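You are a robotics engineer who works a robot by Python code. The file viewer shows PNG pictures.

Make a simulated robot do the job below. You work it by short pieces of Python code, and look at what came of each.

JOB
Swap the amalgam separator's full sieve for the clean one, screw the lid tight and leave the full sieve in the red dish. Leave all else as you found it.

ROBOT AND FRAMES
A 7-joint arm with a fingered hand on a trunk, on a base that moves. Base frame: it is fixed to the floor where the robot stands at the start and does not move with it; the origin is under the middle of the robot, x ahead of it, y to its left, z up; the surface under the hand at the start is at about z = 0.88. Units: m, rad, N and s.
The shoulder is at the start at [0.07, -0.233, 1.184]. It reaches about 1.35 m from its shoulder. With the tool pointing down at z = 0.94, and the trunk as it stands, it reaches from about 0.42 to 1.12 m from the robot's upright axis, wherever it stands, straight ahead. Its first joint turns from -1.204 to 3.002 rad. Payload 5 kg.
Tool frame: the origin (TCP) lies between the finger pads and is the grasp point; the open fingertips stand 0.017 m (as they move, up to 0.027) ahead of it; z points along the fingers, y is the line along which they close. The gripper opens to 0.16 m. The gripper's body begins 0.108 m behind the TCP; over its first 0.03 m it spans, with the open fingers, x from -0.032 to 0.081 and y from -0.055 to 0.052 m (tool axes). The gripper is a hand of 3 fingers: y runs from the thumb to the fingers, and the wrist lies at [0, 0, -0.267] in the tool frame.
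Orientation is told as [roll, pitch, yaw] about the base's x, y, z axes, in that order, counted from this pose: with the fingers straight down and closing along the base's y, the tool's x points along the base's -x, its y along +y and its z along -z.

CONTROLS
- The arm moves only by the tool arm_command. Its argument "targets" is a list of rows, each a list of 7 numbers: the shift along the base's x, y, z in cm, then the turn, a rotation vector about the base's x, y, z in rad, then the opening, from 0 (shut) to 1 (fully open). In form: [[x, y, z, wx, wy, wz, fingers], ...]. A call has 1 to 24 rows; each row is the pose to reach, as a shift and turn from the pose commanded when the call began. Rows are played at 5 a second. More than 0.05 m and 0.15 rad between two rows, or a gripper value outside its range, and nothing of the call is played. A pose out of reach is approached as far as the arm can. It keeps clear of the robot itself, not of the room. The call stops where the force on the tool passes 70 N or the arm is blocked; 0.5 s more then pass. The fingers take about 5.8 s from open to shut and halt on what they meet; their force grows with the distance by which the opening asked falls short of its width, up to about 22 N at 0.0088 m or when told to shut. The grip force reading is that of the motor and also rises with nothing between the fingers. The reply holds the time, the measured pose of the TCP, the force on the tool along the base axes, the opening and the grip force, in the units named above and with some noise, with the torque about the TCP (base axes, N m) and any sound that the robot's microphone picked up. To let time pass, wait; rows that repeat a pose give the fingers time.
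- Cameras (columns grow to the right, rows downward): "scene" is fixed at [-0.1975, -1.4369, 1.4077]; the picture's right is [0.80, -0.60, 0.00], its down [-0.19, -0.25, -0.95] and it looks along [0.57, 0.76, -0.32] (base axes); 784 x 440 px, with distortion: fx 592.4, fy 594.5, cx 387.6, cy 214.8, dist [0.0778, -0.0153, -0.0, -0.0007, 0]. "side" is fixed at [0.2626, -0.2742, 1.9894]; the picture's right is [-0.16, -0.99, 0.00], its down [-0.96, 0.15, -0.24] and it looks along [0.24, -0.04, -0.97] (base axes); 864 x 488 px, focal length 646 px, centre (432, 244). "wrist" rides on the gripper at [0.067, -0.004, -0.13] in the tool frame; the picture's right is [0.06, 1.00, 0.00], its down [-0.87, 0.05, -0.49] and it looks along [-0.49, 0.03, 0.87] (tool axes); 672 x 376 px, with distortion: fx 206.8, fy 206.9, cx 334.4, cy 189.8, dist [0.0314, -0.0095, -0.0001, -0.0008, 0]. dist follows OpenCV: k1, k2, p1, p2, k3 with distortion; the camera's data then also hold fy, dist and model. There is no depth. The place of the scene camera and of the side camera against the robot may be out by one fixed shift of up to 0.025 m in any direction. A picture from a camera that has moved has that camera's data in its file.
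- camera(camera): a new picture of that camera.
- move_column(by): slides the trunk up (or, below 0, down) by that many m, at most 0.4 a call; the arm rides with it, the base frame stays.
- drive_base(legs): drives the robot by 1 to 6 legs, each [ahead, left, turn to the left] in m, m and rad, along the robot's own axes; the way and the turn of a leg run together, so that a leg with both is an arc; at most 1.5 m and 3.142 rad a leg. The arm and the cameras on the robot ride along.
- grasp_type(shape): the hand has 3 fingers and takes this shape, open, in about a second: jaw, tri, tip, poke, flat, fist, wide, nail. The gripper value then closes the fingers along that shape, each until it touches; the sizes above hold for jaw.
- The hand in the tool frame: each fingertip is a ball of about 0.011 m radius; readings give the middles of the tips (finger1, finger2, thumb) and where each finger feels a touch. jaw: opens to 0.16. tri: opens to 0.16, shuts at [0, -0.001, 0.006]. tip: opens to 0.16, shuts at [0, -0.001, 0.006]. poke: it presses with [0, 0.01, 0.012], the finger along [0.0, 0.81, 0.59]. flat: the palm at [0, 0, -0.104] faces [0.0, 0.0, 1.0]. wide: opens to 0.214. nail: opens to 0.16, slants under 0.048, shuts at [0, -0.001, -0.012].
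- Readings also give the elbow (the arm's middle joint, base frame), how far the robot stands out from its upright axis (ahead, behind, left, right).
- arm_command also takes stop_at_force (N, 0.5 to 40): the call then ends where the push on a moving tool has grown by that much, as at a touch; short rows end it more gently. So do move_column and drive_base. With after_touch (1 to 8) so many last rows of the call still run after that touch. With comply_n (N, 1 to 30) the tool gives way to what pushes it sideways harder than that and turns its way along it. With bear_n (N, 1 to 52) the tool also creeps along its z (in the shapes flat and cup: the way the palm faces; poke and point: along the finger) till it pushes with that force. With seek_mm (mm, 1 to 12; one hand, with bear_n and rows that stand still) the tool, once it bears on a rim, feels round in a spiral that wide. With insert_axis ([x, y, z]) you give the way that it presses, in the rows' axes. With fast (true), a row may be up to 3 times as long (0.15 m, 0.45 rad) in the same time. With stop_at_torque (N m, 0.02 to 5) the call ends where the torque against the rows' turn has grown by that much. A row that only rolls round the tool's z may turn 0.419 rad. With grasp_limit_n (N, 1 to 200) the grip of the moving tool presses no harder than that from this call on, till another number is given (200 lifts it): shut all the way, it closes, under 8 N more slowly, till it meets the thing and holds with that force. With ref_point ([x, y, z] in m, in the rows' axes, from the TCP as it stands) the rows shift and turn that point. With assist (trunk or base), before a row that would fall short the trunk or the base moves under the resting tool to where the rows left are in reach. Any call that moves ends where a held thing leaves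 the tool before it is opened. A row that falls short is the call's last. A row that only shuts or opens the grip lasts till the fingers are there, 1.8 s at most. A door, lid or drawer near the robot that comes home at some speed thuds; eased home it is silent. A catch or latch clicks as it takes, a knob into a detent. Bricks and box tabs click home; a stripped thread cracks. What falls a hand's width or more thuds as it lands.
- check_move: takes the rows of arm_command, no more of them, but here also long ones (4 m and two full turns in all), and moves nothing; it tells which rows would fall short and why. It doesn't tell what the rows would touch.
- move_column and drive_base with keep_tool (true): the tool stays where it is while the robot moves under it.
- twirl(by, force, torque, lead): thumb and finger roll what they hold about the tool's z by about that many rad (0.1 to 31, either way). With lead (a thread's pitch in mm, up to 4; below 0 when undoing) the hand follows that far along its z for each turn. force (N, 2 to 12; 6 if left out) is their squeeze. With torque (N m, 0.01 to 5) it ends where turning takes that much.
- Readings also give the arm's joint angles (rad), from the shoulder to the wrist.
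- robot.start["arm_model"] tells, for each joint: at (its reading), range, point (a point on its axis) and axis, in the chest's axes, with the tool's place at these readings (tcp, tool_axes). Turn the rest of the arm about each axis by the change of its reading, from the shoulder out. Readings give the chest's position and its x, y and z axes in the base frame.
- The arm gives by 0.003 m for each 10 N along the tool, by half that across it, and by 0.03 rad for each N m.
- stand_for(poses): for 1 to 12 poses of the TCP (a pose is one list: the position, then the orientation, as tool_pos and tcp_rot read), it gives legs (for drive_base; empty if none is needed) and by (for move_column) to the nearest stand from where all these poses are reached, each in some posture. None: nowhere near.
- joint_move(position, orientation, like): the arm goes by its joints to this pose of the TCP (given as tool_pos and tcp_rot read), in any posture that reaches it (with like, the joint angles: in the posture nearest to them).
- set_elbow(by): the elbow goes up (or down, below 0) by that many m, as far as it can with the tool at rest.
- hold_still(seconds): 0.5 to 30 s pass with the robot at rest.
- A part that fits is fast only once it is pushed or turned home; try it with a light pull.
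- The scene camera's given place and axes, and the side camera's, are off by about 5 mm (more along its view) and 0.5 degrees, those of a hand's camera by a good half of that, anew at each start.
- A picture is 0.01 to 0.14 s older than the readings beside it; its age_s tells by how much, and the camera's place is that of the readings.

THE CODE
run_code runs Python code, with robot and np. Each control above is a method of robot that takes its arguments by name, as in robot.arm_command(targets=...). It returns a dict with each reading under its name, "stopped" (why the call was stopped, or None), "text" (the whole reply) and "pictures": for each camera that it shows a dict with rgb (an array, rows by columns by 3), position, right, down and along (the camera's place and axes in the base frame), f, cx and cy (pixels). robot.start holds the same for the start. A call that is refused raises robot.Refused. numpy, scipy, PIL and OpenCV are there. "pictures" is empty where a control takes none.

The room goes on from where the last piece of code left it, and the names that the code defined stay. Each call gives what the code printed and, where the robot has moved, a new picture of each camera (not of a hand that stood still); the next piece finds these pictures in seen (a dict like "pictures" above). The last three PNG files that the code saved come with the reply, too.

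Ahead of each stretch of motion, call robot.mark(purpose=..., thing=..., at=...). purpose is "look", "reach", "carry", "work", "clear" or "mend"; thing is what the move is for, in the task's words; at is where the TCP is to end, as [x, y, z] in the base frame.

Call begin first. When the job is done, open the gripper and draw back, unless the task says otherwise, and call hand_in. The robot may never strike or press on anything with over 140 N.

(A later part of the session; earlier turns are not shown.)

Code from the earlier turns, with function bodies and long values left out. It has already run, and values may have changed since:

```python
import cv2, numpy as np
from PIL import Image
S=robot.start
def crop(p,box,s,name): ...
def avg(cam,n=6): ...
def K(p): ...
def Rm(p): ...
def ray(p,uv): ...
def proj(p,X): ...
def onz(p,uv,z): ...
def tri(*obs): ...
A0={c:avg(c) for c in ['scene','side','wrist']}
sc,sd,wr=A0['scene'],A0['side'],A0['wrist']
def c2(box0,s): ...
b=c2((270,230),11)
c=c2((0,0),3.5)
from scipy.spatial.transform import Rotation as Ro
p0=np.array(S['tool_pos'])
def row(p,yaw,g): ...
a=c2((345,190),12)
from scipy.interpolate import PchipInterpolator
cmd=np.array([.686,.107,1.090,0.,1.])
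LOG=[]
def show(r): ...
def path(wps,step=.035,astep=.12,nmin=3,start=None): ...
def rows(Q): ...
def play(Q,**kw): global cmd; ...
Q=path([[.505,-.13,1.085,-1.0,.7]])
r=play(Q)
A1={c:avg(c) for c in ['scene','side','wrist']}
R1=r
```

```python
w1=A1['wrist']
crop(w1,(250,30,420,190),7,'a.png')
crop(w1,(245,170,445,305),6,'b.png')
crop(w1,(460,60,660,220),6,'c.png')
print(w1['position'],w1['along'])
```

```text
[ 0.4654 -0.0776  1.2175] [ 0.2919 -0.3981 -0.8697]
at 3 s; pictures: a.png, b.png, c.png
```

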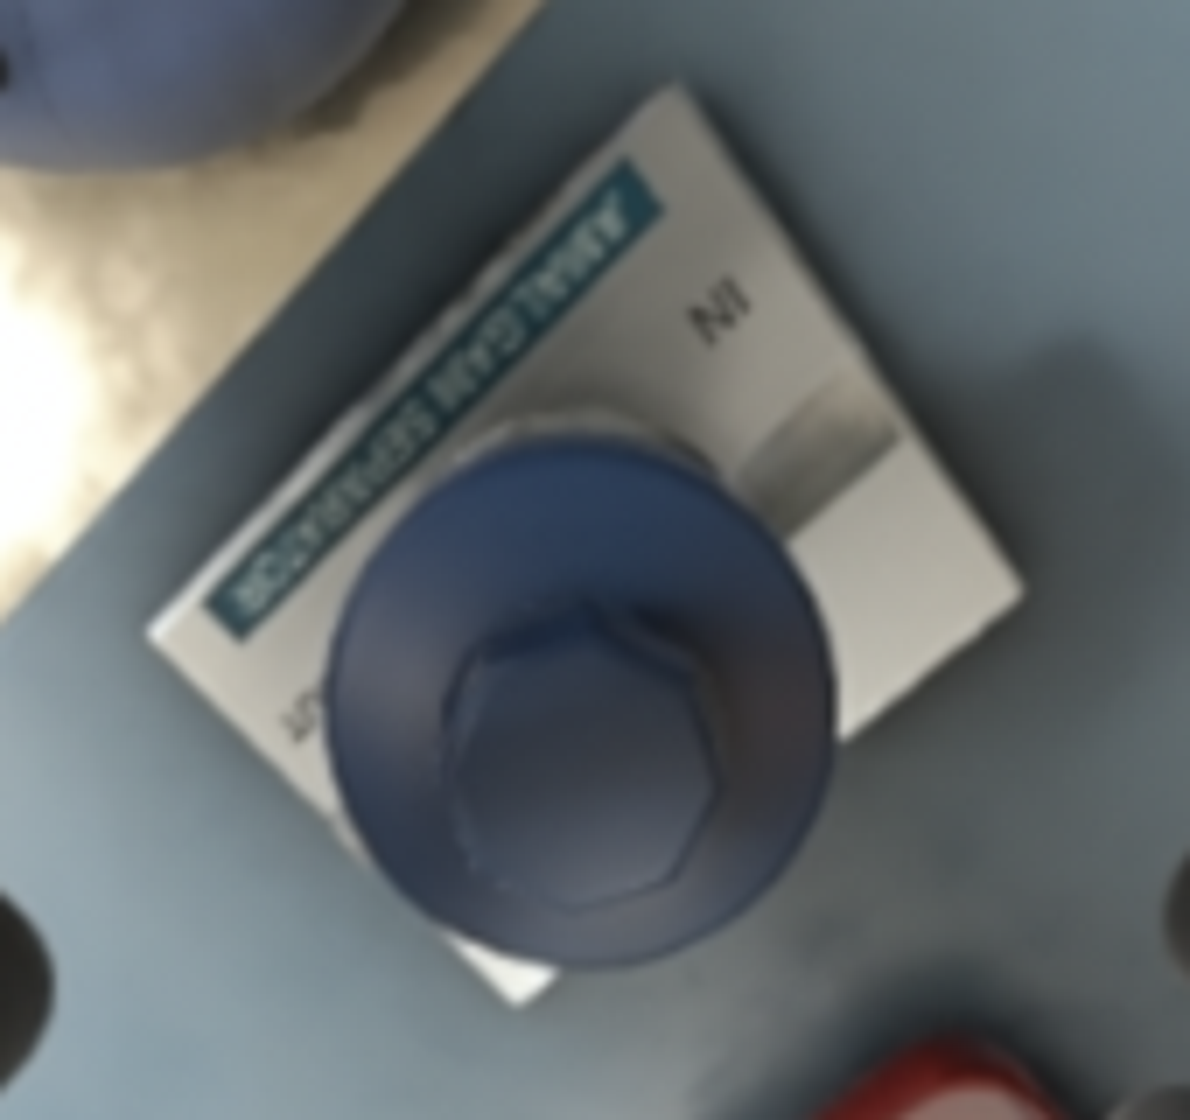

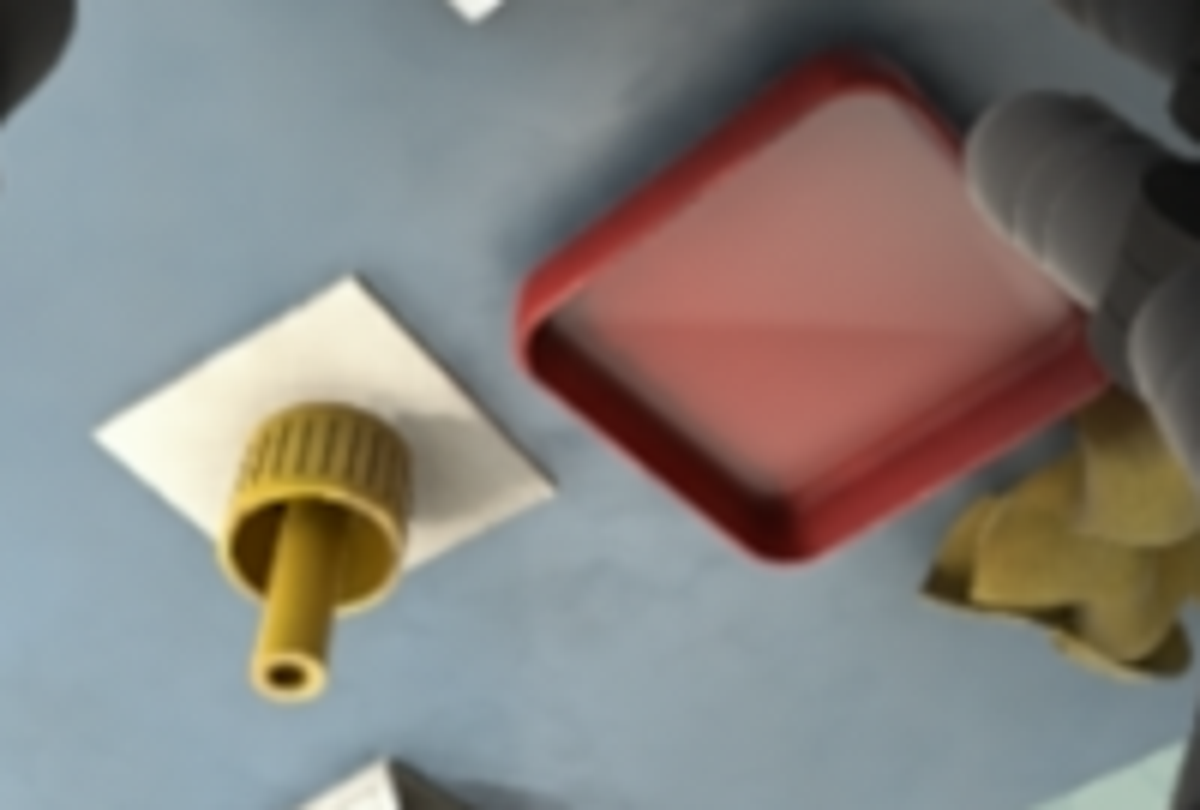

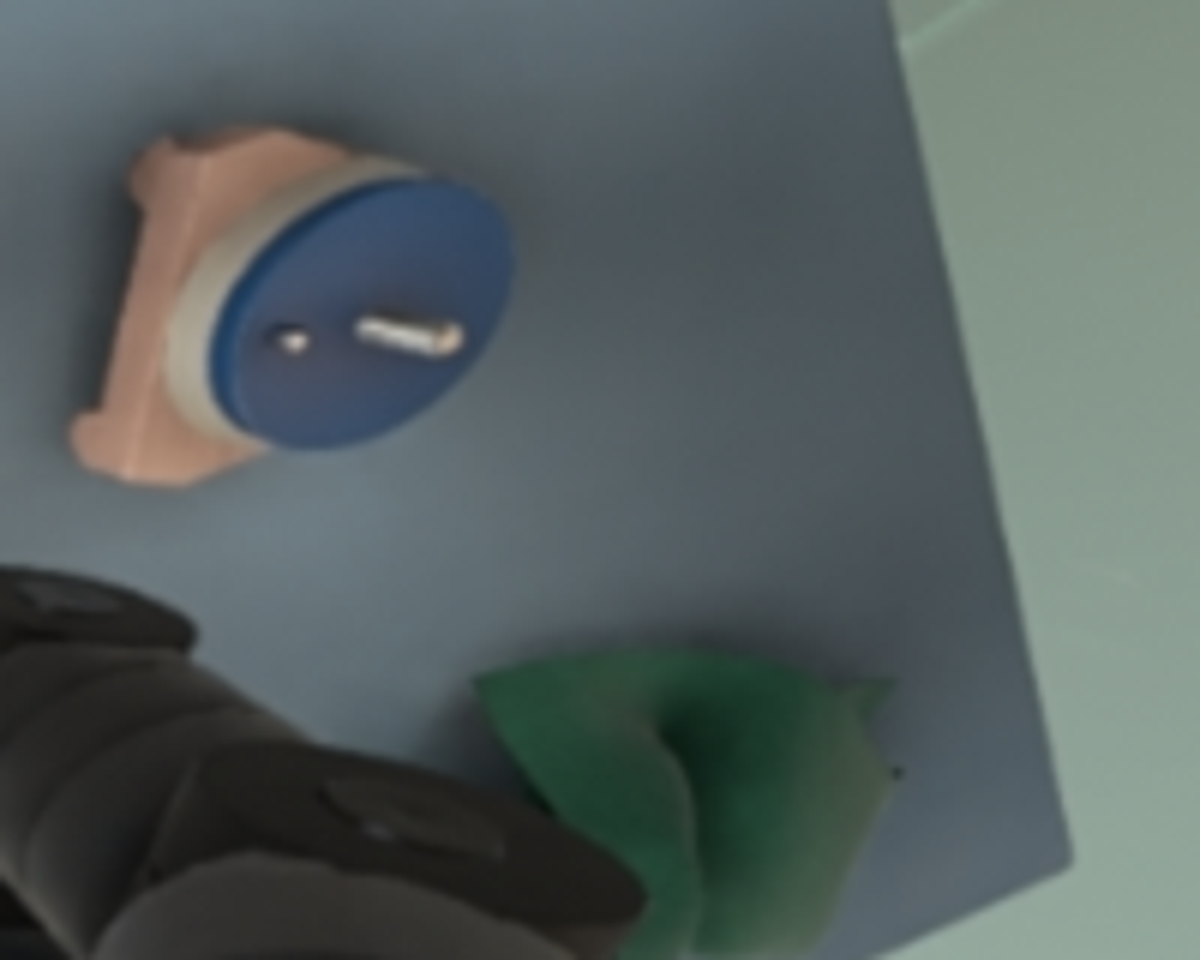

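```python
crop(A1['scene'],(235,100,365,215),9,'a.png')
crop(A0['scene'],(280,80,360,150),12,'b.png')
crop(A1['side'],(160,0,440,160),5,'c.png')
```

```text
at 3 s; pictures: a.png, b.png, c.png
```

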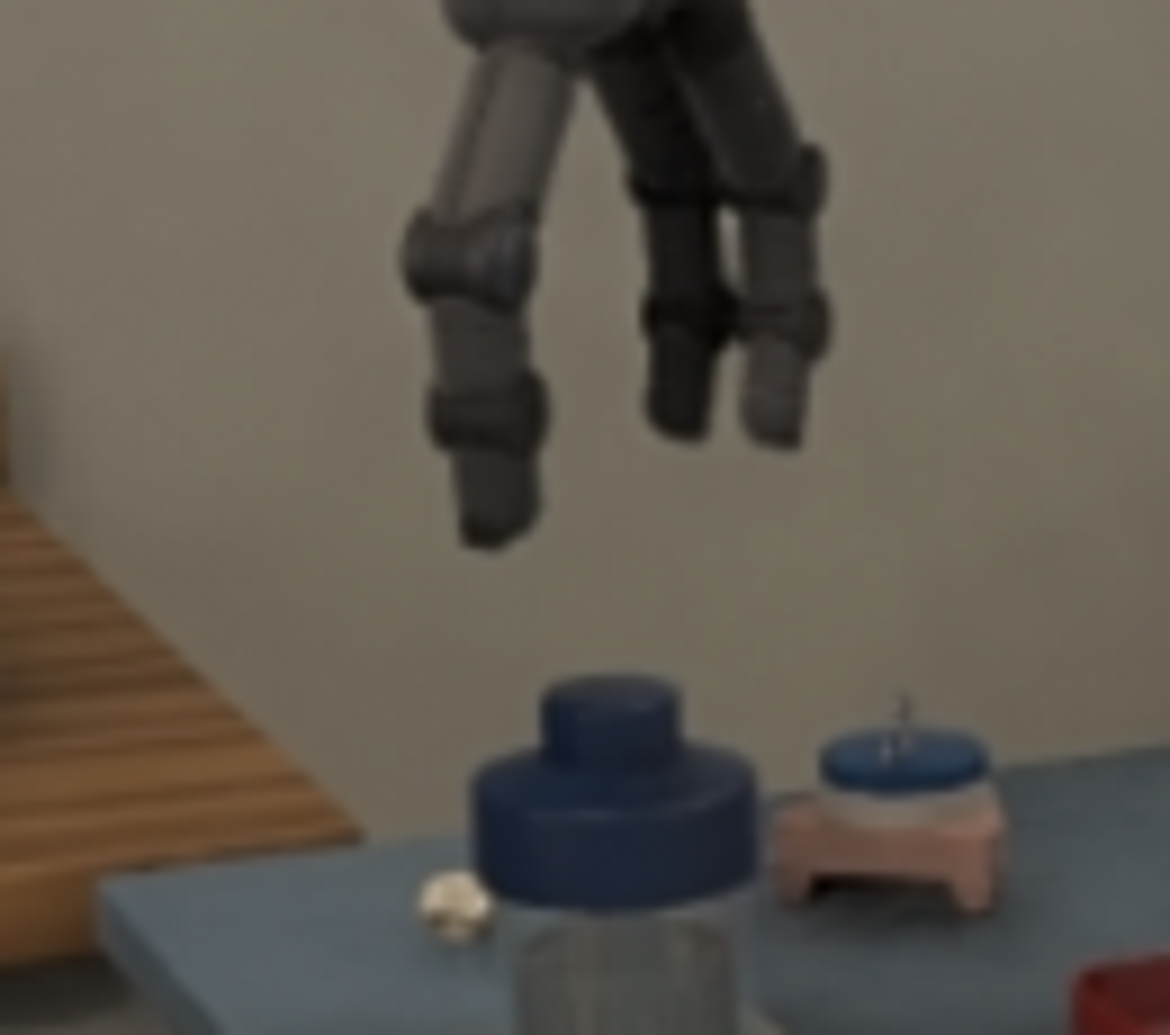

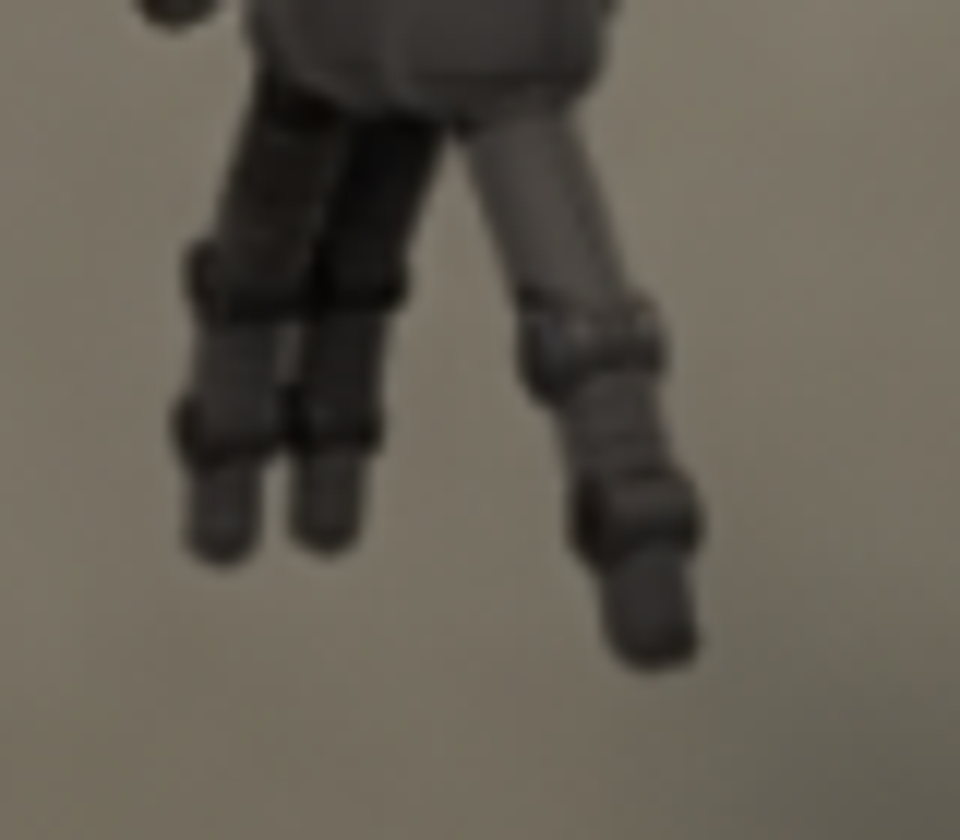

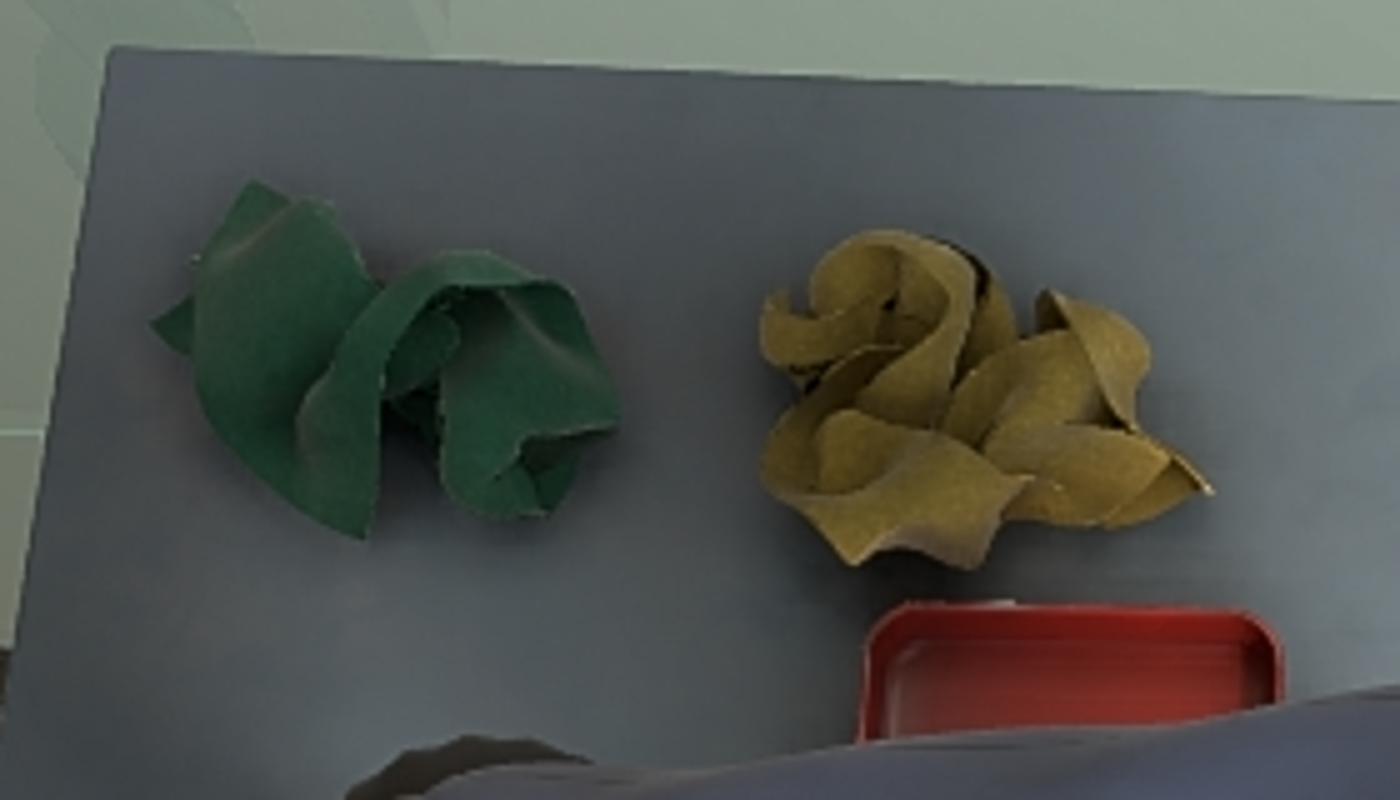

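```python
from scipy.optimize import least_squares
V={'sc':('scene',sc),'sd':('side',sd),'w0':('wrist',wr),'w1':('wrist',w1)}
sa=c2((270,165),14); sb=c2((345,190),12); s1=c2((235,100),9); s0=c2((280,80),12)
da=c2((270,230),11); db=c2((310,105),6); dc=c2((10,90),5); dd=c2((160,0),5)
w0=c2((0,0),3.5); wa=c2((250,30),7); wb=c2((245,170),6); wc=c2((460,60),6); wf=c2((0,0),2.2)
OBS={
'knob':{'sc':sa(460,168),'sd':da(497,364),'w1':wa(584,768)},
'pNR':{'sc':sa(292,972),'sd':da(1078,938),'w1':wa(145,633)},
'pFR':{'sc':sa(926,872),'sd':da(1124,188),'w1':wa(517,1008)},
'pNL':{'sc':sa(80,722),'sd':da(110,886),'w1':wa(678,78)},
'pFL':{'sd':da(201,141),'w0':w0(690,50),'w1':wa(1026,592)},
'pin':{'sc':sa(915,178),'sd':dc(1036,426),'w0':w0(953,455),'w1':wc(448,338)},
'pin2':{'sd':dc(1093,472),'w0':w0(919,405),'w1':wc(294,341)},
'tFL':{'sd':dd(110,46),'w0':w0(1112,974),'w1':wc(1075,864)},
'tNL':{'sd':(133,318),'sc':s1(98,880)},
'tNR':{'sd':(791,348),'sc':(420,405),'w1':wf(191,663)},
'nNL':{'sc':sb(254,594),'w1':wb(352,274)},
'nNR':{'sc':sb(440,815),'w1':wb(92,435),'sd':db(1121,797)},
'nFR':{'sc':sb(1022,728),'sd':db(1178,415)},
'nFL':{'sc':sb(803,522),'w1':wb(556,491),'w0':w0(52,320)},
'stem':{'sc':sb(630,238),'w1':wb(288,676)},
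'g1':{'sd':dd(364,540),'w0':w0(975,709),'w1':wc(474,681)},
'g2':{'sd':dd(149,322),'w0':w0(1102,846),'w1':wc(897,681)},
'y1':{'sd':dd(1214,494),'w0':w0(304,629),'w1':wb(921,592)},
}
def Rtool(r): return Ro.from_euler('xyz',r['tcp_rot']).as_matrix()@np.diag([-1,1,-1])
def tips(r): return np.array(r['tool_pos'])+np.array(r['fingertips'])@Rtool(r).T
T0,T1=tips(S),tips(R1)
KN=[('sc',T0[0],s0(222,522),1.),('sc',T0[1],s0(326,512),1.),('sc',T0[2],s0(650,625),1.),
    ('sc',T1[0],s1(680,408),1.),('sc',T1[1],s1(772,415),1.),('sc',T1[2],s1(497,510),1.),('sd',T0[2],dc(935,275),1.5),
    ('w1',T1[0],wf(952,357),2.5),('w1',T1[1],wf(927,440),2.5),('w1',T1[2],wf(528,378),2.5)]
def adj(p,kind,c):
    q=dict(p); R=Rm(p); u,_,vt=np.linalg.svd(R); R=u@vt
    q['position']=np.array(p['position'])+R.T@c[:3]
    R2=Ro.from_rotvec(c[3:6]).as_matrix()@R
    q['right'],q['down'],q['along']=R2; return q
kinds=['scene','side','wrist']
def bundle():
    global CAL,PT
    names=list(OBS)
    x0=np.r_[np.zeros(18),np.concatenate([tri(*[(V[v][1],uv) for v,uv in OBS[n].items()])[0] for n in names])]
    def res(x,verbose=False):
        C={k:x[6*i:6*i+6] for i,k in enumerate(kinds)}; X=dict(zip(names,x[18:].reshape(-1,3)))
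        cams={v:adj(p,k,C[k]) for v,(k,p) in V.items()}; out=[]
        for n in names:
            for v,uv in OBS[n].items():
                e=proj(cams[v],X[n])[0]-uv; out+=list(e/.5)
                if verbose and np.abs(e).max()>.9: print(n,v,e.round(1))
        for v,Xk,uv,s in KN:
            e=proj(cams[v],Xk)[0]-uv; out+=list(e/s)
            if verbose: print('known',v,e.round(1))
        for k in kinds:
            out+=list(C[k][:3]/(.003 if k=='wrist' else .013))+list(C[k][3:]/(.005 if k=='wrist' else .009))
        for g in [['pNR','pFR','pNL','pFL'],['tFL','tNL','tNR'],['nNL','nNR','nFR','nFL']]:
            z=np.array([X[n][2] for n in g]); out+=list((z-z.mean())/.001)
        return np.array(out)
    s=least_squares(res,x0,loss='soft_l1',x_scale=.01); res(s.x,True)
    cov=np.sqrt(np.diag(np.linalg.inv(s.jac.T@s.jac)))
    CAL={k:s.x[6*i:6*i+6] for i,k in enumerate(kinds)}; PT=dict(zip(names,s.x[18:].reshape(-1,3)))
    for k in kinds: print(k,CAL[k].round(4))
    for i,n in enumerate(names): print(n,PT[n].round(4),cov[18+3*i:21+3*i].round(4))
bundle()
def cal(p,k): return adj(p,k,CAL[k])
```

```text
pNL sd [ 0.1 -1. ]
known sc [0.2 1.1]
known sc [0.4 0.7]
known sc [0.2 0.1]
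known sc [-0.1 -0.8]
known sc [ 0.6 -0.2]
known sc [ 0.1 -0.8]
known sd [-1.5  0. ]
known w1 [ 0.3 -1.1]
known w1 [-1.8 -1.1]
known w1 [-1.1 -1.1]
scene [-0.0111  0.002   0.003   0.0049  0.0016 -0.0021]
side [-0.0112  0.0036  0.013  -0.0007 -0.0089  0.0002]
wrist [-0.0012  0.0006  0.0003  0.0037 -0.0012  0.0006]
knob [ 0.4988 -0.1274  1.0131] [0.0009 0.001  0.0019]
pNR [ 0.4253 -0.1883  0.893 ] [0.0011 0.0013 0.0019]
pFR [ 0.5407 -0.2126  0.8935] [0.0013 0.0016 0.0018]
pNL [ 0.4577 -0.0439  0.8932] [0.0009 0.0009 0.0019]
pFL [ 0.5719 -0.0693  0.8926] [0.001  0.001  0.0018]
pin [0.6892 0.0251 0.951 ] [0.0012 0.0009 0.0018]
pin2 [0.6747 0.0108 0.9387] [0.0012 0.0009 0.0019]
tFL [1.0652 0.0862 0.8806] [0.0032 0.002  0.0021]
tNL [0.4834 0.2047 0.881 ] [0.0012 0.0016 0.0021]
tNR [ 0.2588 -0.8851  0.8814] [0.0029 0.005  0.002 ]
nNL [ 0.5621 -0.3149  0.8867] [0.0016 0.002  0.0018]
nNR [ 0.5253 -0.4287  0.8867] [0.0017 0.0024 0.0019]
nFR [ 0.6383 -0.4659  0.8872] [0.0021 0.0026 0.0019]
nFL [ 0.6752 -0.3535  0.8874] [0.0018 0.0021 0.0017]
stem [ 0.6006 -0.3902  0.9743] [0.0017 0.0023 0.0017]
g1 [0.8438 0.006  0.8843] [0.0022 0.0014 0.0025]
g2 [0.9442 0.0781 0.8827] [0.0029 0.0017 0.0026]
y1 [ 0.8062 -0.3038  0.9009] [0.0021 0.0022 0.002 ]
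at 3 s; pictures: none, as the robot has not moved
```

```python
def circ(c,r,z,n=90):
    t=np.linspace(0,2*np.pi,n); return np.c_[c[0]+r*np.cos(t),c[1]+r*np.sin(t),np.full(n,z)]
def over(p,box,s,curves,name=None,gain=1.0):
    im=Image.fromarray(np.clip(p['rgb']*float(gain),0,255).astype(np.uint8)).crop(box); im=np.array(im.resize((int(im.width*s),int(im.height*s)),Image.BICUBIC))
    cols=[(255,0,0),(0,255,0),(255,255,0),(0,255,255),(255,0,255),(255,255,255)]
    for i,C in enumerate(curves):
        for u in (proj(p,C)+.5-np.array(box[:2]))*s: cv2.circle(im,(int(round(u[0])),int(round(u[1]))),1,cols[i%6],-1)
    if name: Image.fromarray(im).save(name)
    return im
AX=np.array([.4988,-.1278])
cs=[circ(AX,.019,1.013),circ(AX,.040,.991),circ(AX,.040,.963),circ(AX,.036,.896)]
over(cal(sc,'scene'),(270,165,350,245),14,cs,'a.png',1.5)
over(cal(w1,'wrist'),(280,70,390,180),9,cs,'b.png',1.4)
SV=PT['stem'][:2]
cs=[circ(SV,.011,.974),circ(SV,.031,.926),circ(SV,.030,.887)]
i1=over(cal(sc,'scene'),(370,200,430,260),14,cs); i2=over(cal(w1,'wrist'),(270,230,330,290),14,cs)
Image.fromarray(np.hstack([i1,i2])).save('c.png')
```

```text
at 3 s; pictures: a.png, b.png, c.png
```

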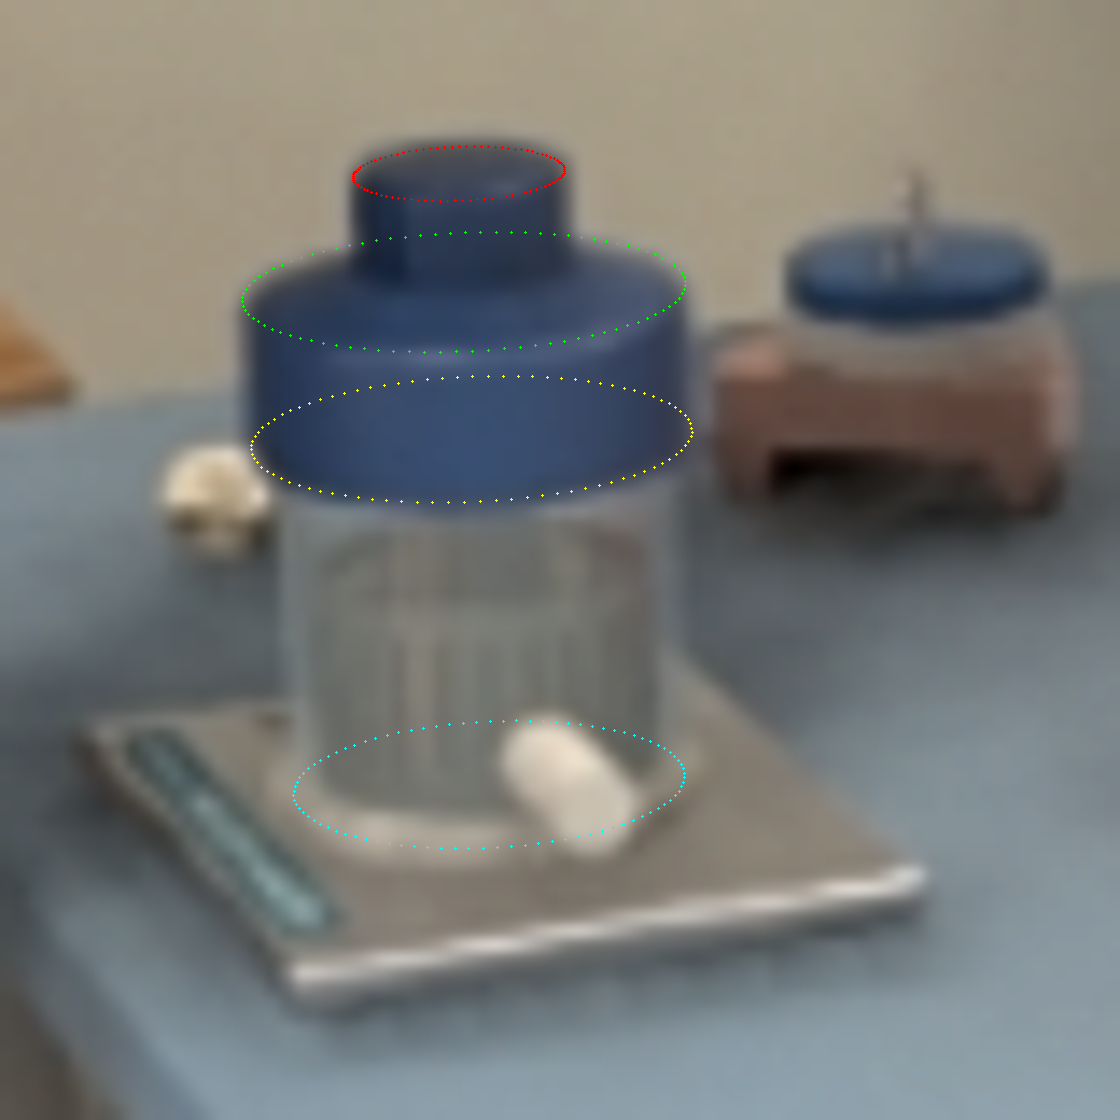

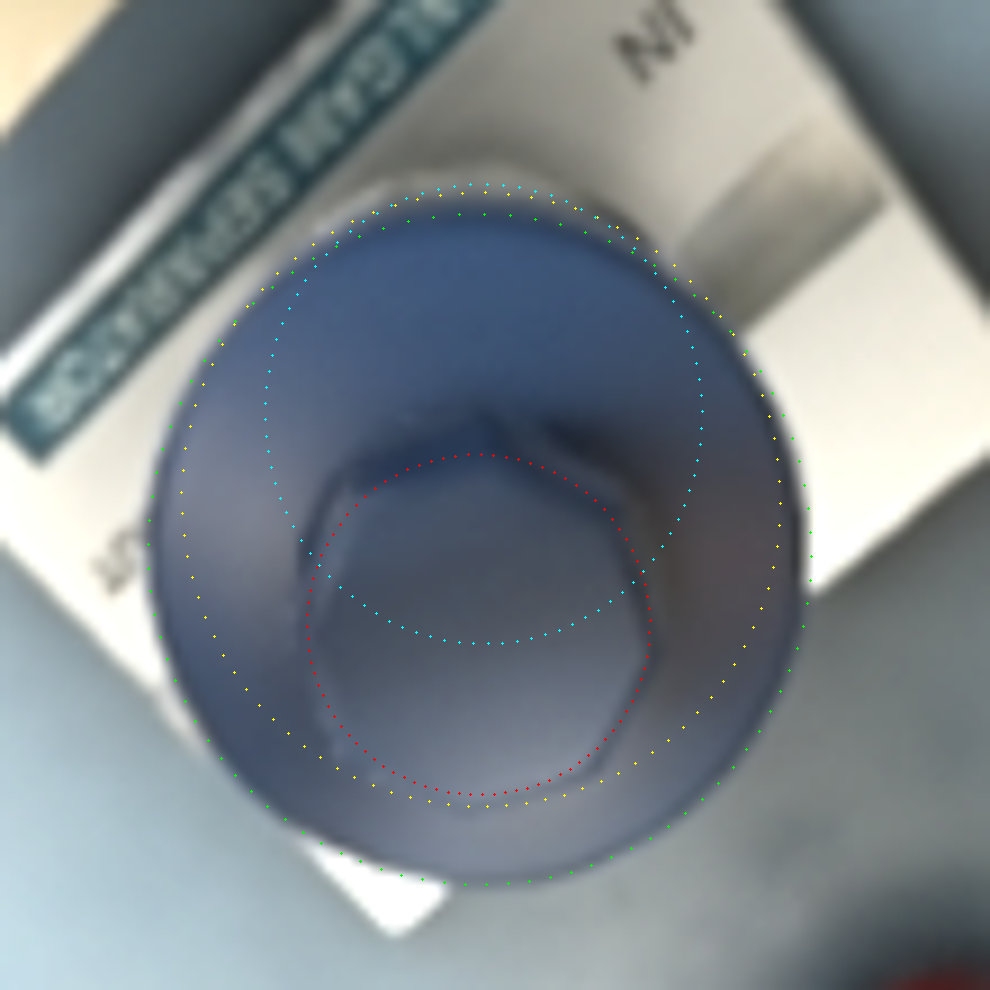

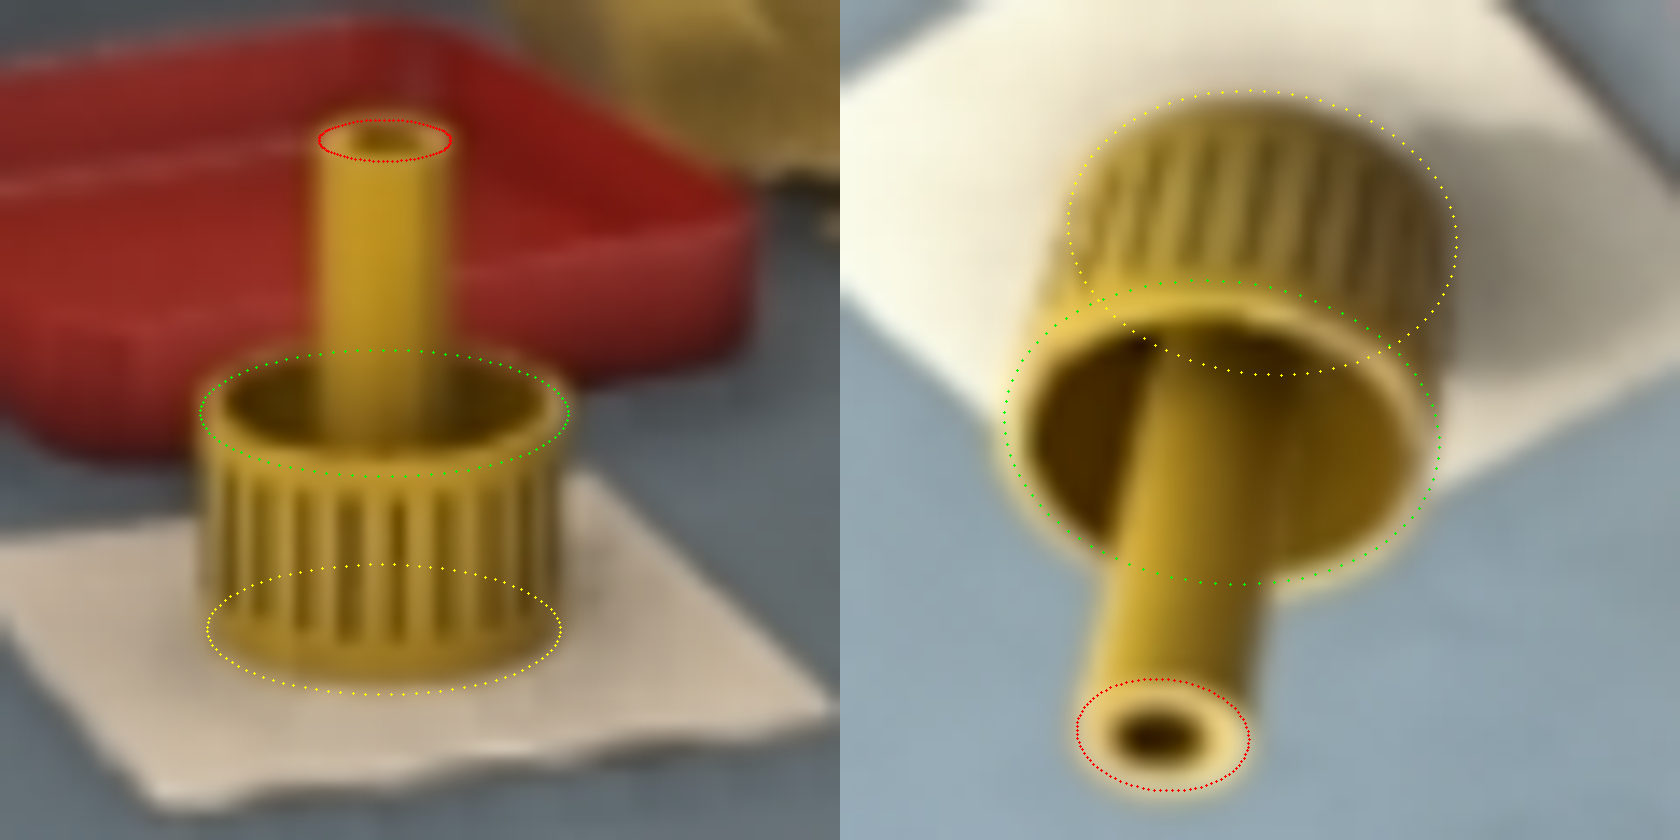

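```python
r=robot.camera(camera='wrist'); print([k for k in r])
cmd[:3]=[.5045,-.131,1.0877]
def ydir(yaw): return np.array([-np.sin(yaw),np.cos(yaw)])
def xdir(yaw): return -np.array([np.cos(yaw),np.sin(yaw)])
xy=AX-.001*ydir(-1.)
robot.mark(purpose='reach',thing='lid',at=[*xy.tolist(),.984])
r=play(path([[*xy,1.03,-1,.68],[*xy,.984,-1,.62]],step=.022))
A2={c:avg(c) for c in ['scene','wrist']}; R2=r
cs=[circ(AX,.019,1.013),circ(AX,.0395,.991),circ(AX,.0395,.961)]
over(cal(A2['wrist'],'wrist'),(200,90,470,300),4.5,cs,'a.png',1.6)
over(cal(A2['scene'],'scene'),(265,150,350,245),10,cs,'b.png',1.5)
```

```text
['stopped', 'text', 'taken', 'pictures']
t: 5.1
tool_pos: [0.4981, -0.125, 0.9833]
tcp_rot: [-0.003, 0.0, -0.996]
contact_force: [-0.1, 0.6, 0.1]
ft_torque: [0.03, 0.02, 0.0]
gripper_width: 0.0973
grip_force: 0.0
shape: jaw
fingertips: [[0.0154, 0.0591, 0.0059], [-0.0147, 0.0582, 0.0057], [0.0001, -0.0603, 0.0053]]
joint angles: [2.26, 0.623, -1.944, 2.435, -1.185, 0.393, 2.78]
elbow: [0.4479, -0.5316, 1.4743]
joints allow a turn about the tool's z of: [0.175, -5.76]
trunk travel left (down, up): [-0.574, 0.366]
robot x, y, heading: [0.0023, 0.0001, 0.002]
stands out: [0.588, 0.28, 0.28, 0.629]
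chest position: [0.0047, -0.0045, 1.1818]
chest axes: [[1.0, 0.0, -0.0036], [0.0, 1.0, 0.0036], [0.0036, -0.0036, 1.0]]
cmd [ 0.498  -0.1283  0.984  -1.      0.62  ]
at 5 s; pictures: scene, wrist, side, a.png, b.png
```

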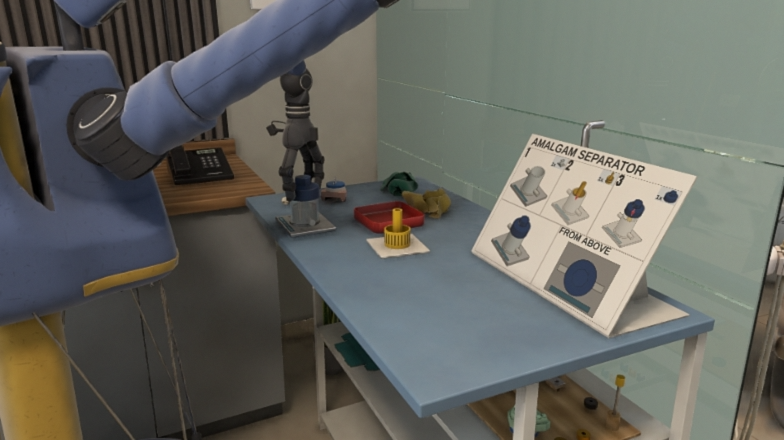

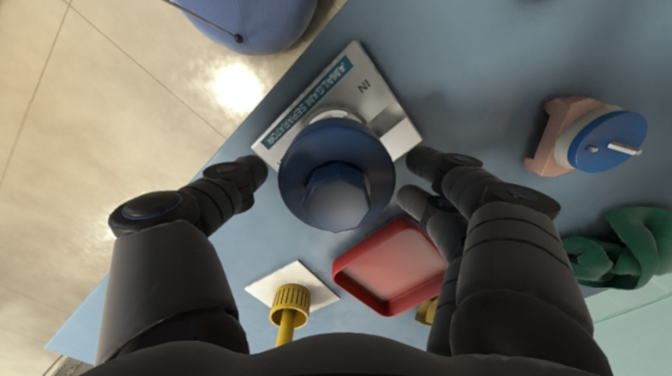

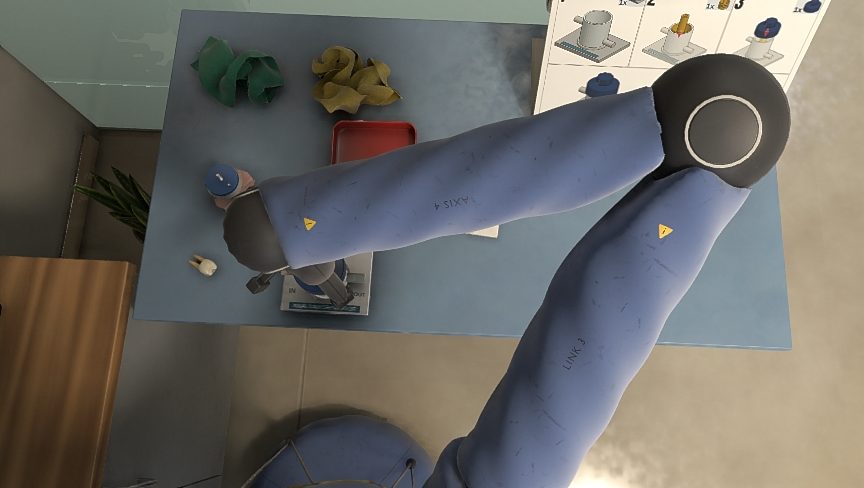

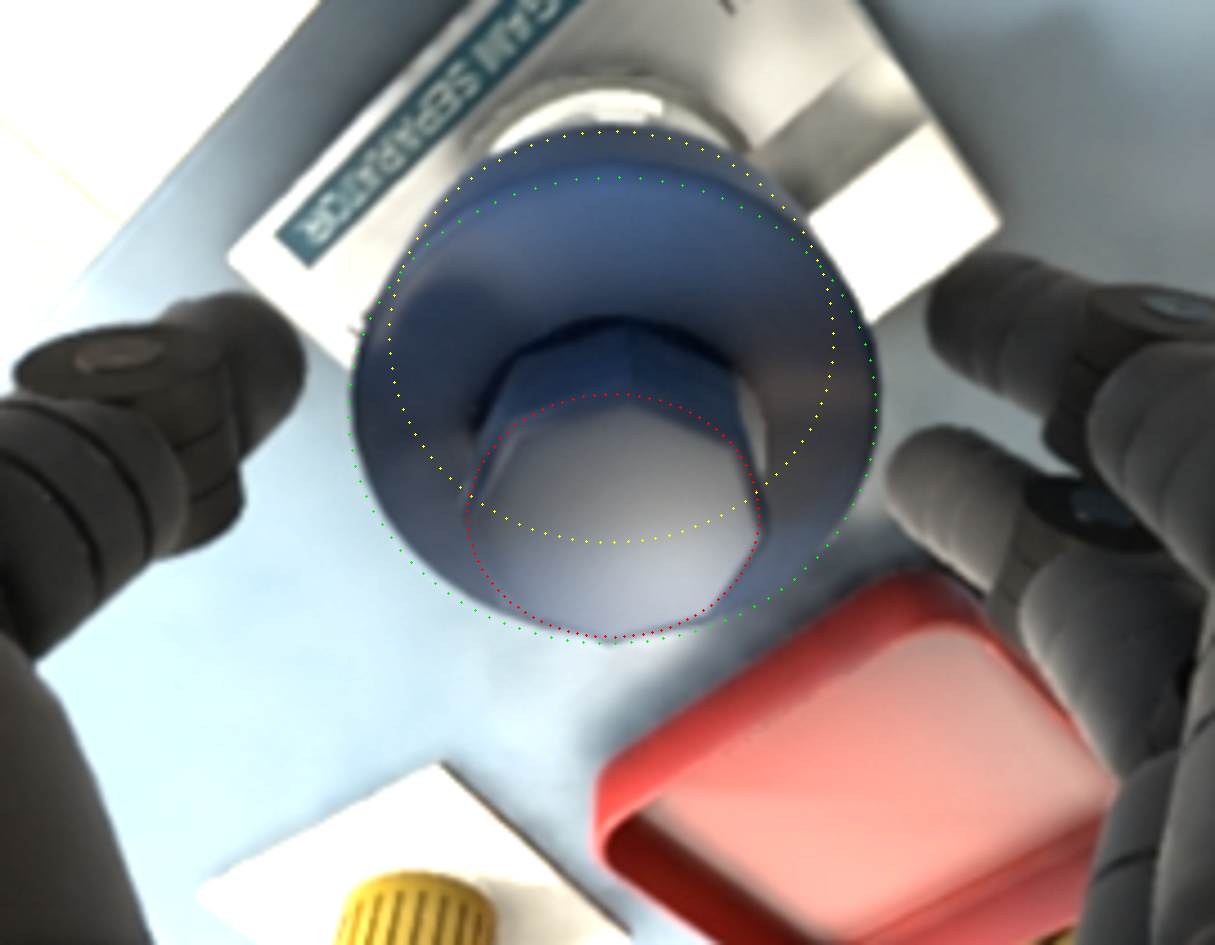

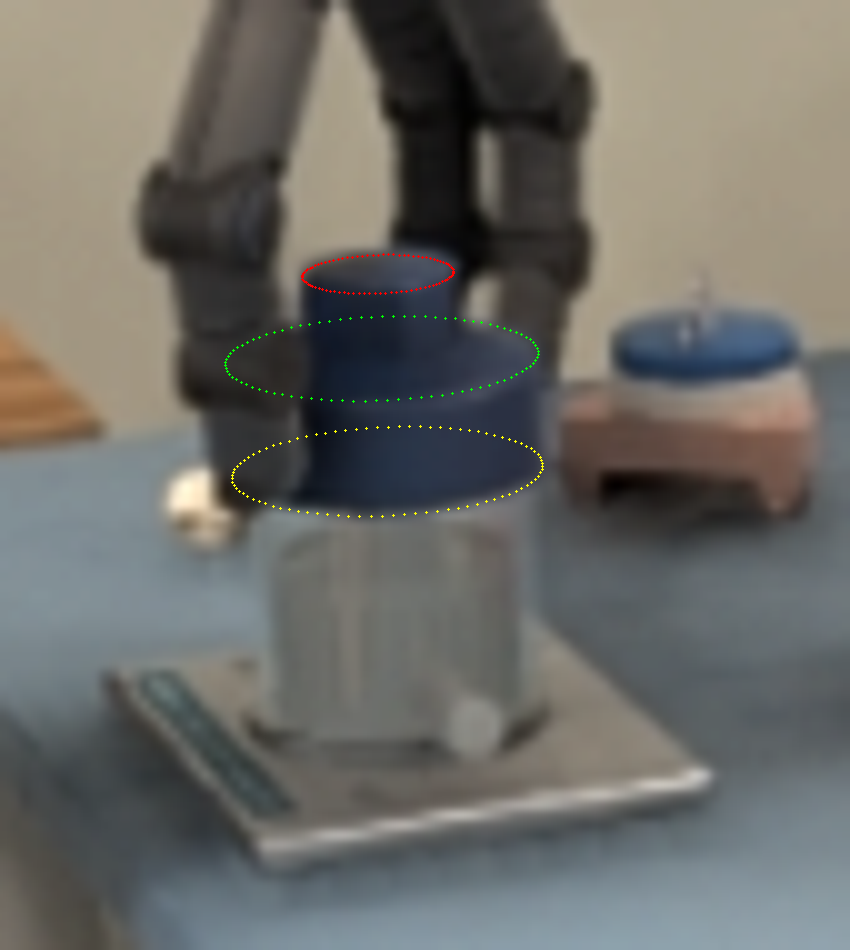

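```python
w2=A2['wrist']; V['w2']=('wrist',w2); e=c2((200,90),4.5)
for n,uv in {'knob':e(617,522),'pNR':e(226,258),'pFL':e(1002,224),'nNL':e(439,761),'nNR':e(197,891),'pNL':(357.5,39.5)}.items(): OBS[n]['w2']=uv
bundle()
# camera in tool frame
for r_,p_ in [(S,S['pictures']['wrist']),(R1,R1['pictures']['wrist']),(R2,R2['pictures']['wrist']),(R2,w2)]:
    print(Rtool(r_).T@(p_['position']-np.array(r_['tool_pos'])),(Rm(p_)@Rtool(r_)).round(4).tolist())
```

```text
pFR sd [0.9 0. ]
pNL sd [ 0.1 -1.4]
pNL w2 [-1.2 -0.1]
pin sc [-0.2 -1. ]
nNL w2 [-0.3  1. ]
nNR w2 [-0.1  1. ]
g2 w0 [0.1 1. ]
known sc [-0.  1.]
known sc [0.1 0.6]
known sc [-0.  0.]
known sc [-0.3 -1. ]
known sc [ 0.4 -0.4]
known sc [-0. -1.]
known sd [-1.5  0.4]
known w1 [ 0.7 -2.1]
known w1 [-1.5 -1.9]
known w1 [-0.9 -1.9]
scene [-0.0109  0.0025  0.0006  0.005   0.0013 -0.0028]
side [-0.0101  0.0038  0.0123 -0.001  -0.0081 -0.0007]
wrist [-0.0015  0.0013  0.0004  0.003  -0.0022  0.0001]
knob [ 0.4991 -0.1278  1.0132] [0.0009 0.001  0.0015]
pNR [ 0.4257 -0.188   0.892 ] [0.001  0.0013 0.0018]
pFR [ 0.541  -0.2131  0.8928] [0.0013 0.0016 0.0018]
pNL [ 0.459  -0.0436  0.8924] [0.001  0.0009 0.0019]
pFL [ 0.5721 -0.0691  0.8923] [0.001  0.0009 0.0017]
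pin [0.6898 0.0249 0.9509] [0.0012 0.0009 0.0018]
pin2 [0.6752 0.0106 0.9386] [0.0012 0.0009 0.0019]
tFL [1.0671 0.0864 0.8801] [0.003 0.002 0.002]
tNL [0.484  0.2054 0.8802] [0.0012 0.0016 0.002 ]
tNR [ 0.2586 -0.8859  0.8803] [0.0029 0.0047 0.002 ]
nNL [ 0.5628 -0.3145  0.8852] [0.0015 0.0019 0.0018]
nNR [ 0.5256 -0.4289  0.885 ] [0.0016 0.0023 0.0018]
nFR [ 0.6389 -0.4665  0.886 ] [0.0021 0.0024 0.0019]
nFL [ 0.6757 -0.3544  0.8865] [0.0018 0.002  0.0018]
stem [ 0.601  -0.3911  0.9739] [0.0017 0.0022 0.0017]
g1 [0.8444 0.0059 0.8843] [0.0022 0.0014 0.0025]
g2 [0.9452 0.078  0.8829] [0.0029 0.0017 0.0025]
y1 [ 0.8069 -0.3042  0.9004] [0.0021 0.0021 0.0019]
Traceback (most recent call last):
  File "code11", line 6, in <module>
    for r_,p_ in [(S,S['pictures']['wrist']),(R1,R1['pictures']['wrist']),(R2,R2['pictures']['wrist']),(R2,w2)]:
                                                 ~~~~~~~~~~~~~~^^^^^^^^^
KeyError: 'wrist'
at 5 s; pictures: none, as the robot has not moved
```

```python
p_=S['pictures']['wrist']
CT=Rtool(S).T@(p_['position']-np.array(S['tool_pos'])); RT=Rm(p_)@Rtool(S); print(CT,RT)
def tcp_from(p):
    R=np.linalg.inv(Rm(p))@RT
    return np.array(p['position'])-R@CT, R
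for i in range(4):
    p=robot.camera(camera='wrist')['pictures']['wrist']; t,R=tcp_from(p); print(t.round(4),Ro.from_matrix(R@np.diag([-1,1,-1])).as_euler('xyz').round(4))
for p in [wr,w1,w2]:
    t,R=tcp_from(p); print('avg',t.round(4),Ro.from_matrix(R@np.diag([-1,1,-1])).as_euler('xyz').round(4))
k=onz(cal(w2,'wrist'),e(617,522),1.013); print(k,R.T@(k-t))
```

```text
[ 0.06676047 -0.00540947 -0.13018355] [[ 0.06330187  0.99799813  0.0021206 ]
 [-0.86952026  0.05617197 -0.49057371]
 [-0.48974362  0.02918589  0.87141373]]
[ 0.4988 -0.1251  0.984 ] [ 0.0017 -0.0012 -0.9973]
[ 0.4988 -0.1251  0.984 ] [ 0.0017 -0.0012 -0.9973]
[ 0.4988 -0.1251  0.984 ] [ 0.0017 -0.0012 -0.9973]
[ 0.4988 -0.1251  0.984 ] [ 0.0017 -0.0012 -0.9973]
avg [0.6859 0.107  1.0903] [0.003 0.002 0.   ]
avg [ 0.5064 -0.1311  1.0876] [ 0.0016 -0.0034 -1.    ]
avg [ 0.4988 -0.1251  0.984 ] [ 0.0017 -0.0012 -0.9973]
[ 0.499209   -0.12792864  1.013     ] [-0.00264421 -0.00119813 -0.02898332]
at 5 s; pictures: none, as the robot has not moved
```

```python
AX=np.array([.4991,-.1279])
cmd[:3]=[.4984,-.1251,.9837]
xy=AX-.001*ydir(-1.)
robot.mark(purpose='reach',thing='lid',at=[*xy.tolist(),.984])
r=play([[*xy,.9837,-1,.58],[*xy,.9837,-1,0]])
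def st():
    r=LOG[-1]; print({k:r[k] for k in r if k not in('text','pictures')})
```

```text
t: 7.2
tool_pos: [0.4985, -0.1298, 0.9829]
tcp_rot: [0.001, -0.002, -0.996]
contact_force: [0.0, -0.2, 0.2]
ft_torque: [0.06, -0.06, 0.04]
gripper_width: 0.0719
grip_force: 21.6
shape: jaw
fingertips: [[0.0147, 0.0489, 0.0071], [-0.0145, 0.0476, 0.0057], [-0.0003, -0.0463, 0.005]]
touch: [[0.0131, 0.0421, 0.0066], [-0.0131, 0.0412, 0.0057], [0.0009, -0.0365, 0.0054]]
joint angles: [2.262, 0.632, -1.948, 2.438, -1.189, 0.389, 2.773]
elbow: [0.4454, -0.5364, 1.4712]
joints allow a turn about the tool's z of: [0.175, -5.76]
trunk travel left (down, up): [-0.574, 0.366]
robot x, y, heading: [0.0023, 0.0001, 0.002]
stands out: [0.585, 0.28, 0.28, 0.633]
chest position: [0.0046, -0.0045, 1.1818]
chest axes: [[1.0, 0.0, -0.0036], [0.0, 1.0, 0.0037], [0.0036, -0.0037, 1.0]]
cmd [ 0.4983 -0.1284  0.9837 -1.      0.    ]
at 7 s; pictures: scene, wrist, side
```

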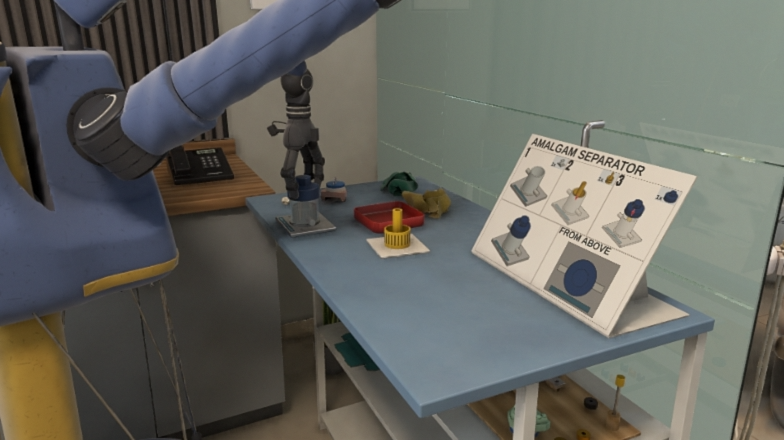

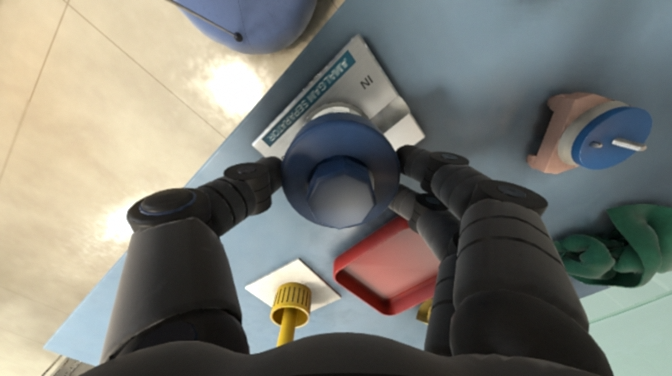

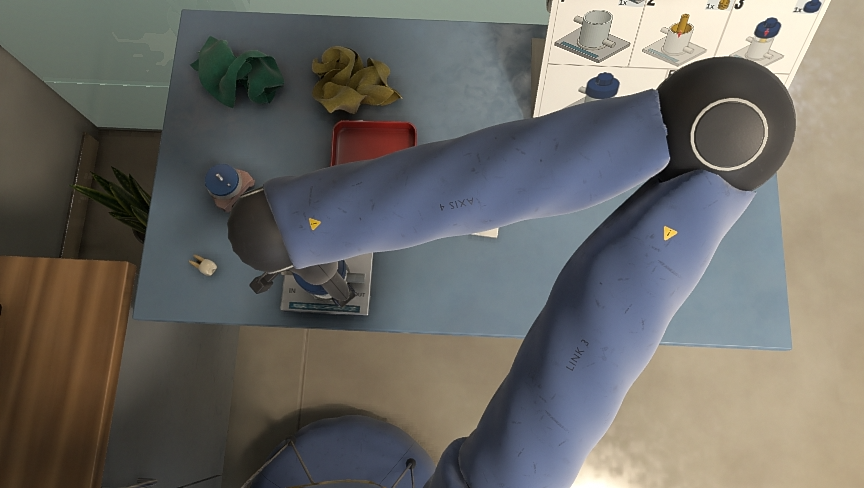

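```python
w3=avg('wrist'); R3=r
t,R=tcp_from(w3); print('lid axis in tool',R.T@(np.r_[AX,.98]-t),t)
C0=.0022
AXc=cmd[:2]+C0*ydir(cmd[3]); print('axis in cmd terms',AXc); Z0=cmd[2]
def screw(yaws,z,g=0): return [[*(AXc-C0*ydir(y)),zz,y,g] for y,zz in zip(yaws,np.broadcast_to(z,np.shape(yaws)))]
robot.mark(purpose='work',thing='lid',at=cmd[:3].tolist())
ys=-1+np.array([.05,.12,.2,.3,.4])
r=play(screw(ys,Z0+(ys+1)*.003/6.28),stop_at_torque=1.6)
w4=avg('wrist',3)
cs=[np.array([PT[k] for k in ['pNR','pFR','pFL','pNL']]),circ(AX,.0395,.961)]
Image.fromarray(np.hstack([over(cal(w,'wrist'),(220,20,460,260),3.5,cs,None,1.4) for w in (w3,w4)])).save('a.png')
```

```text
lid axis in tool [0.00158696 0.00143154 0.00301462] [ 0.49874916 -0.13001076  0.98301274]
axis in cmd terms [ 0.50010977 -0.12725164]
t: 8.6
tool_pos: [0.4991, -0.1318, 0.983]
tcp_rot: [0.003, 0.004, -0.602]
contact_force: [3.0, -0.9, 3.8]
ft_torque: [-0.02, -0.02, -0.16]
gripper_width: 0.0722
grip_force: 21.8
shape: jaw
fingertips: [[0.0147, 0.0487, 0.0063], [-0.0145, 0.0476, 0.0057], [-0.0003, -0.0463, 0.005]]
touch: [[0.0131, 0.0421, 0.0062], [-0.0129, 0.0412, 0.0055], [0.0004, -0.0367, 0.0043]]
joint angles: [2.258, 0.637, -1.948, 2.436, -1.187, 0.389, 2.372]
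elbow: [0.4463, -0.537, 1.474]
joints allow a turn about the tool's z of: [0.524, -5.236]
trunk travel left (down, up): [-0.574, 0.366]
robot x, y, heading: [0.0023, 0.0001, 0.002]
stands out: [0.57, 0.28, 0.28, 0.636]
chest position: [0.0051, -0.0046, 1.1843]
chest axes: [[1.0, 0.0, -0.0037], [0.0, 1.0, 0.0037], [0.0037, -0.0037, 1.0]]
cmd [ 0.4989 -0.1291  0.9839 -0.6     0.    ]
at 9 s; pictures: scene, wrist, side, a.png
```

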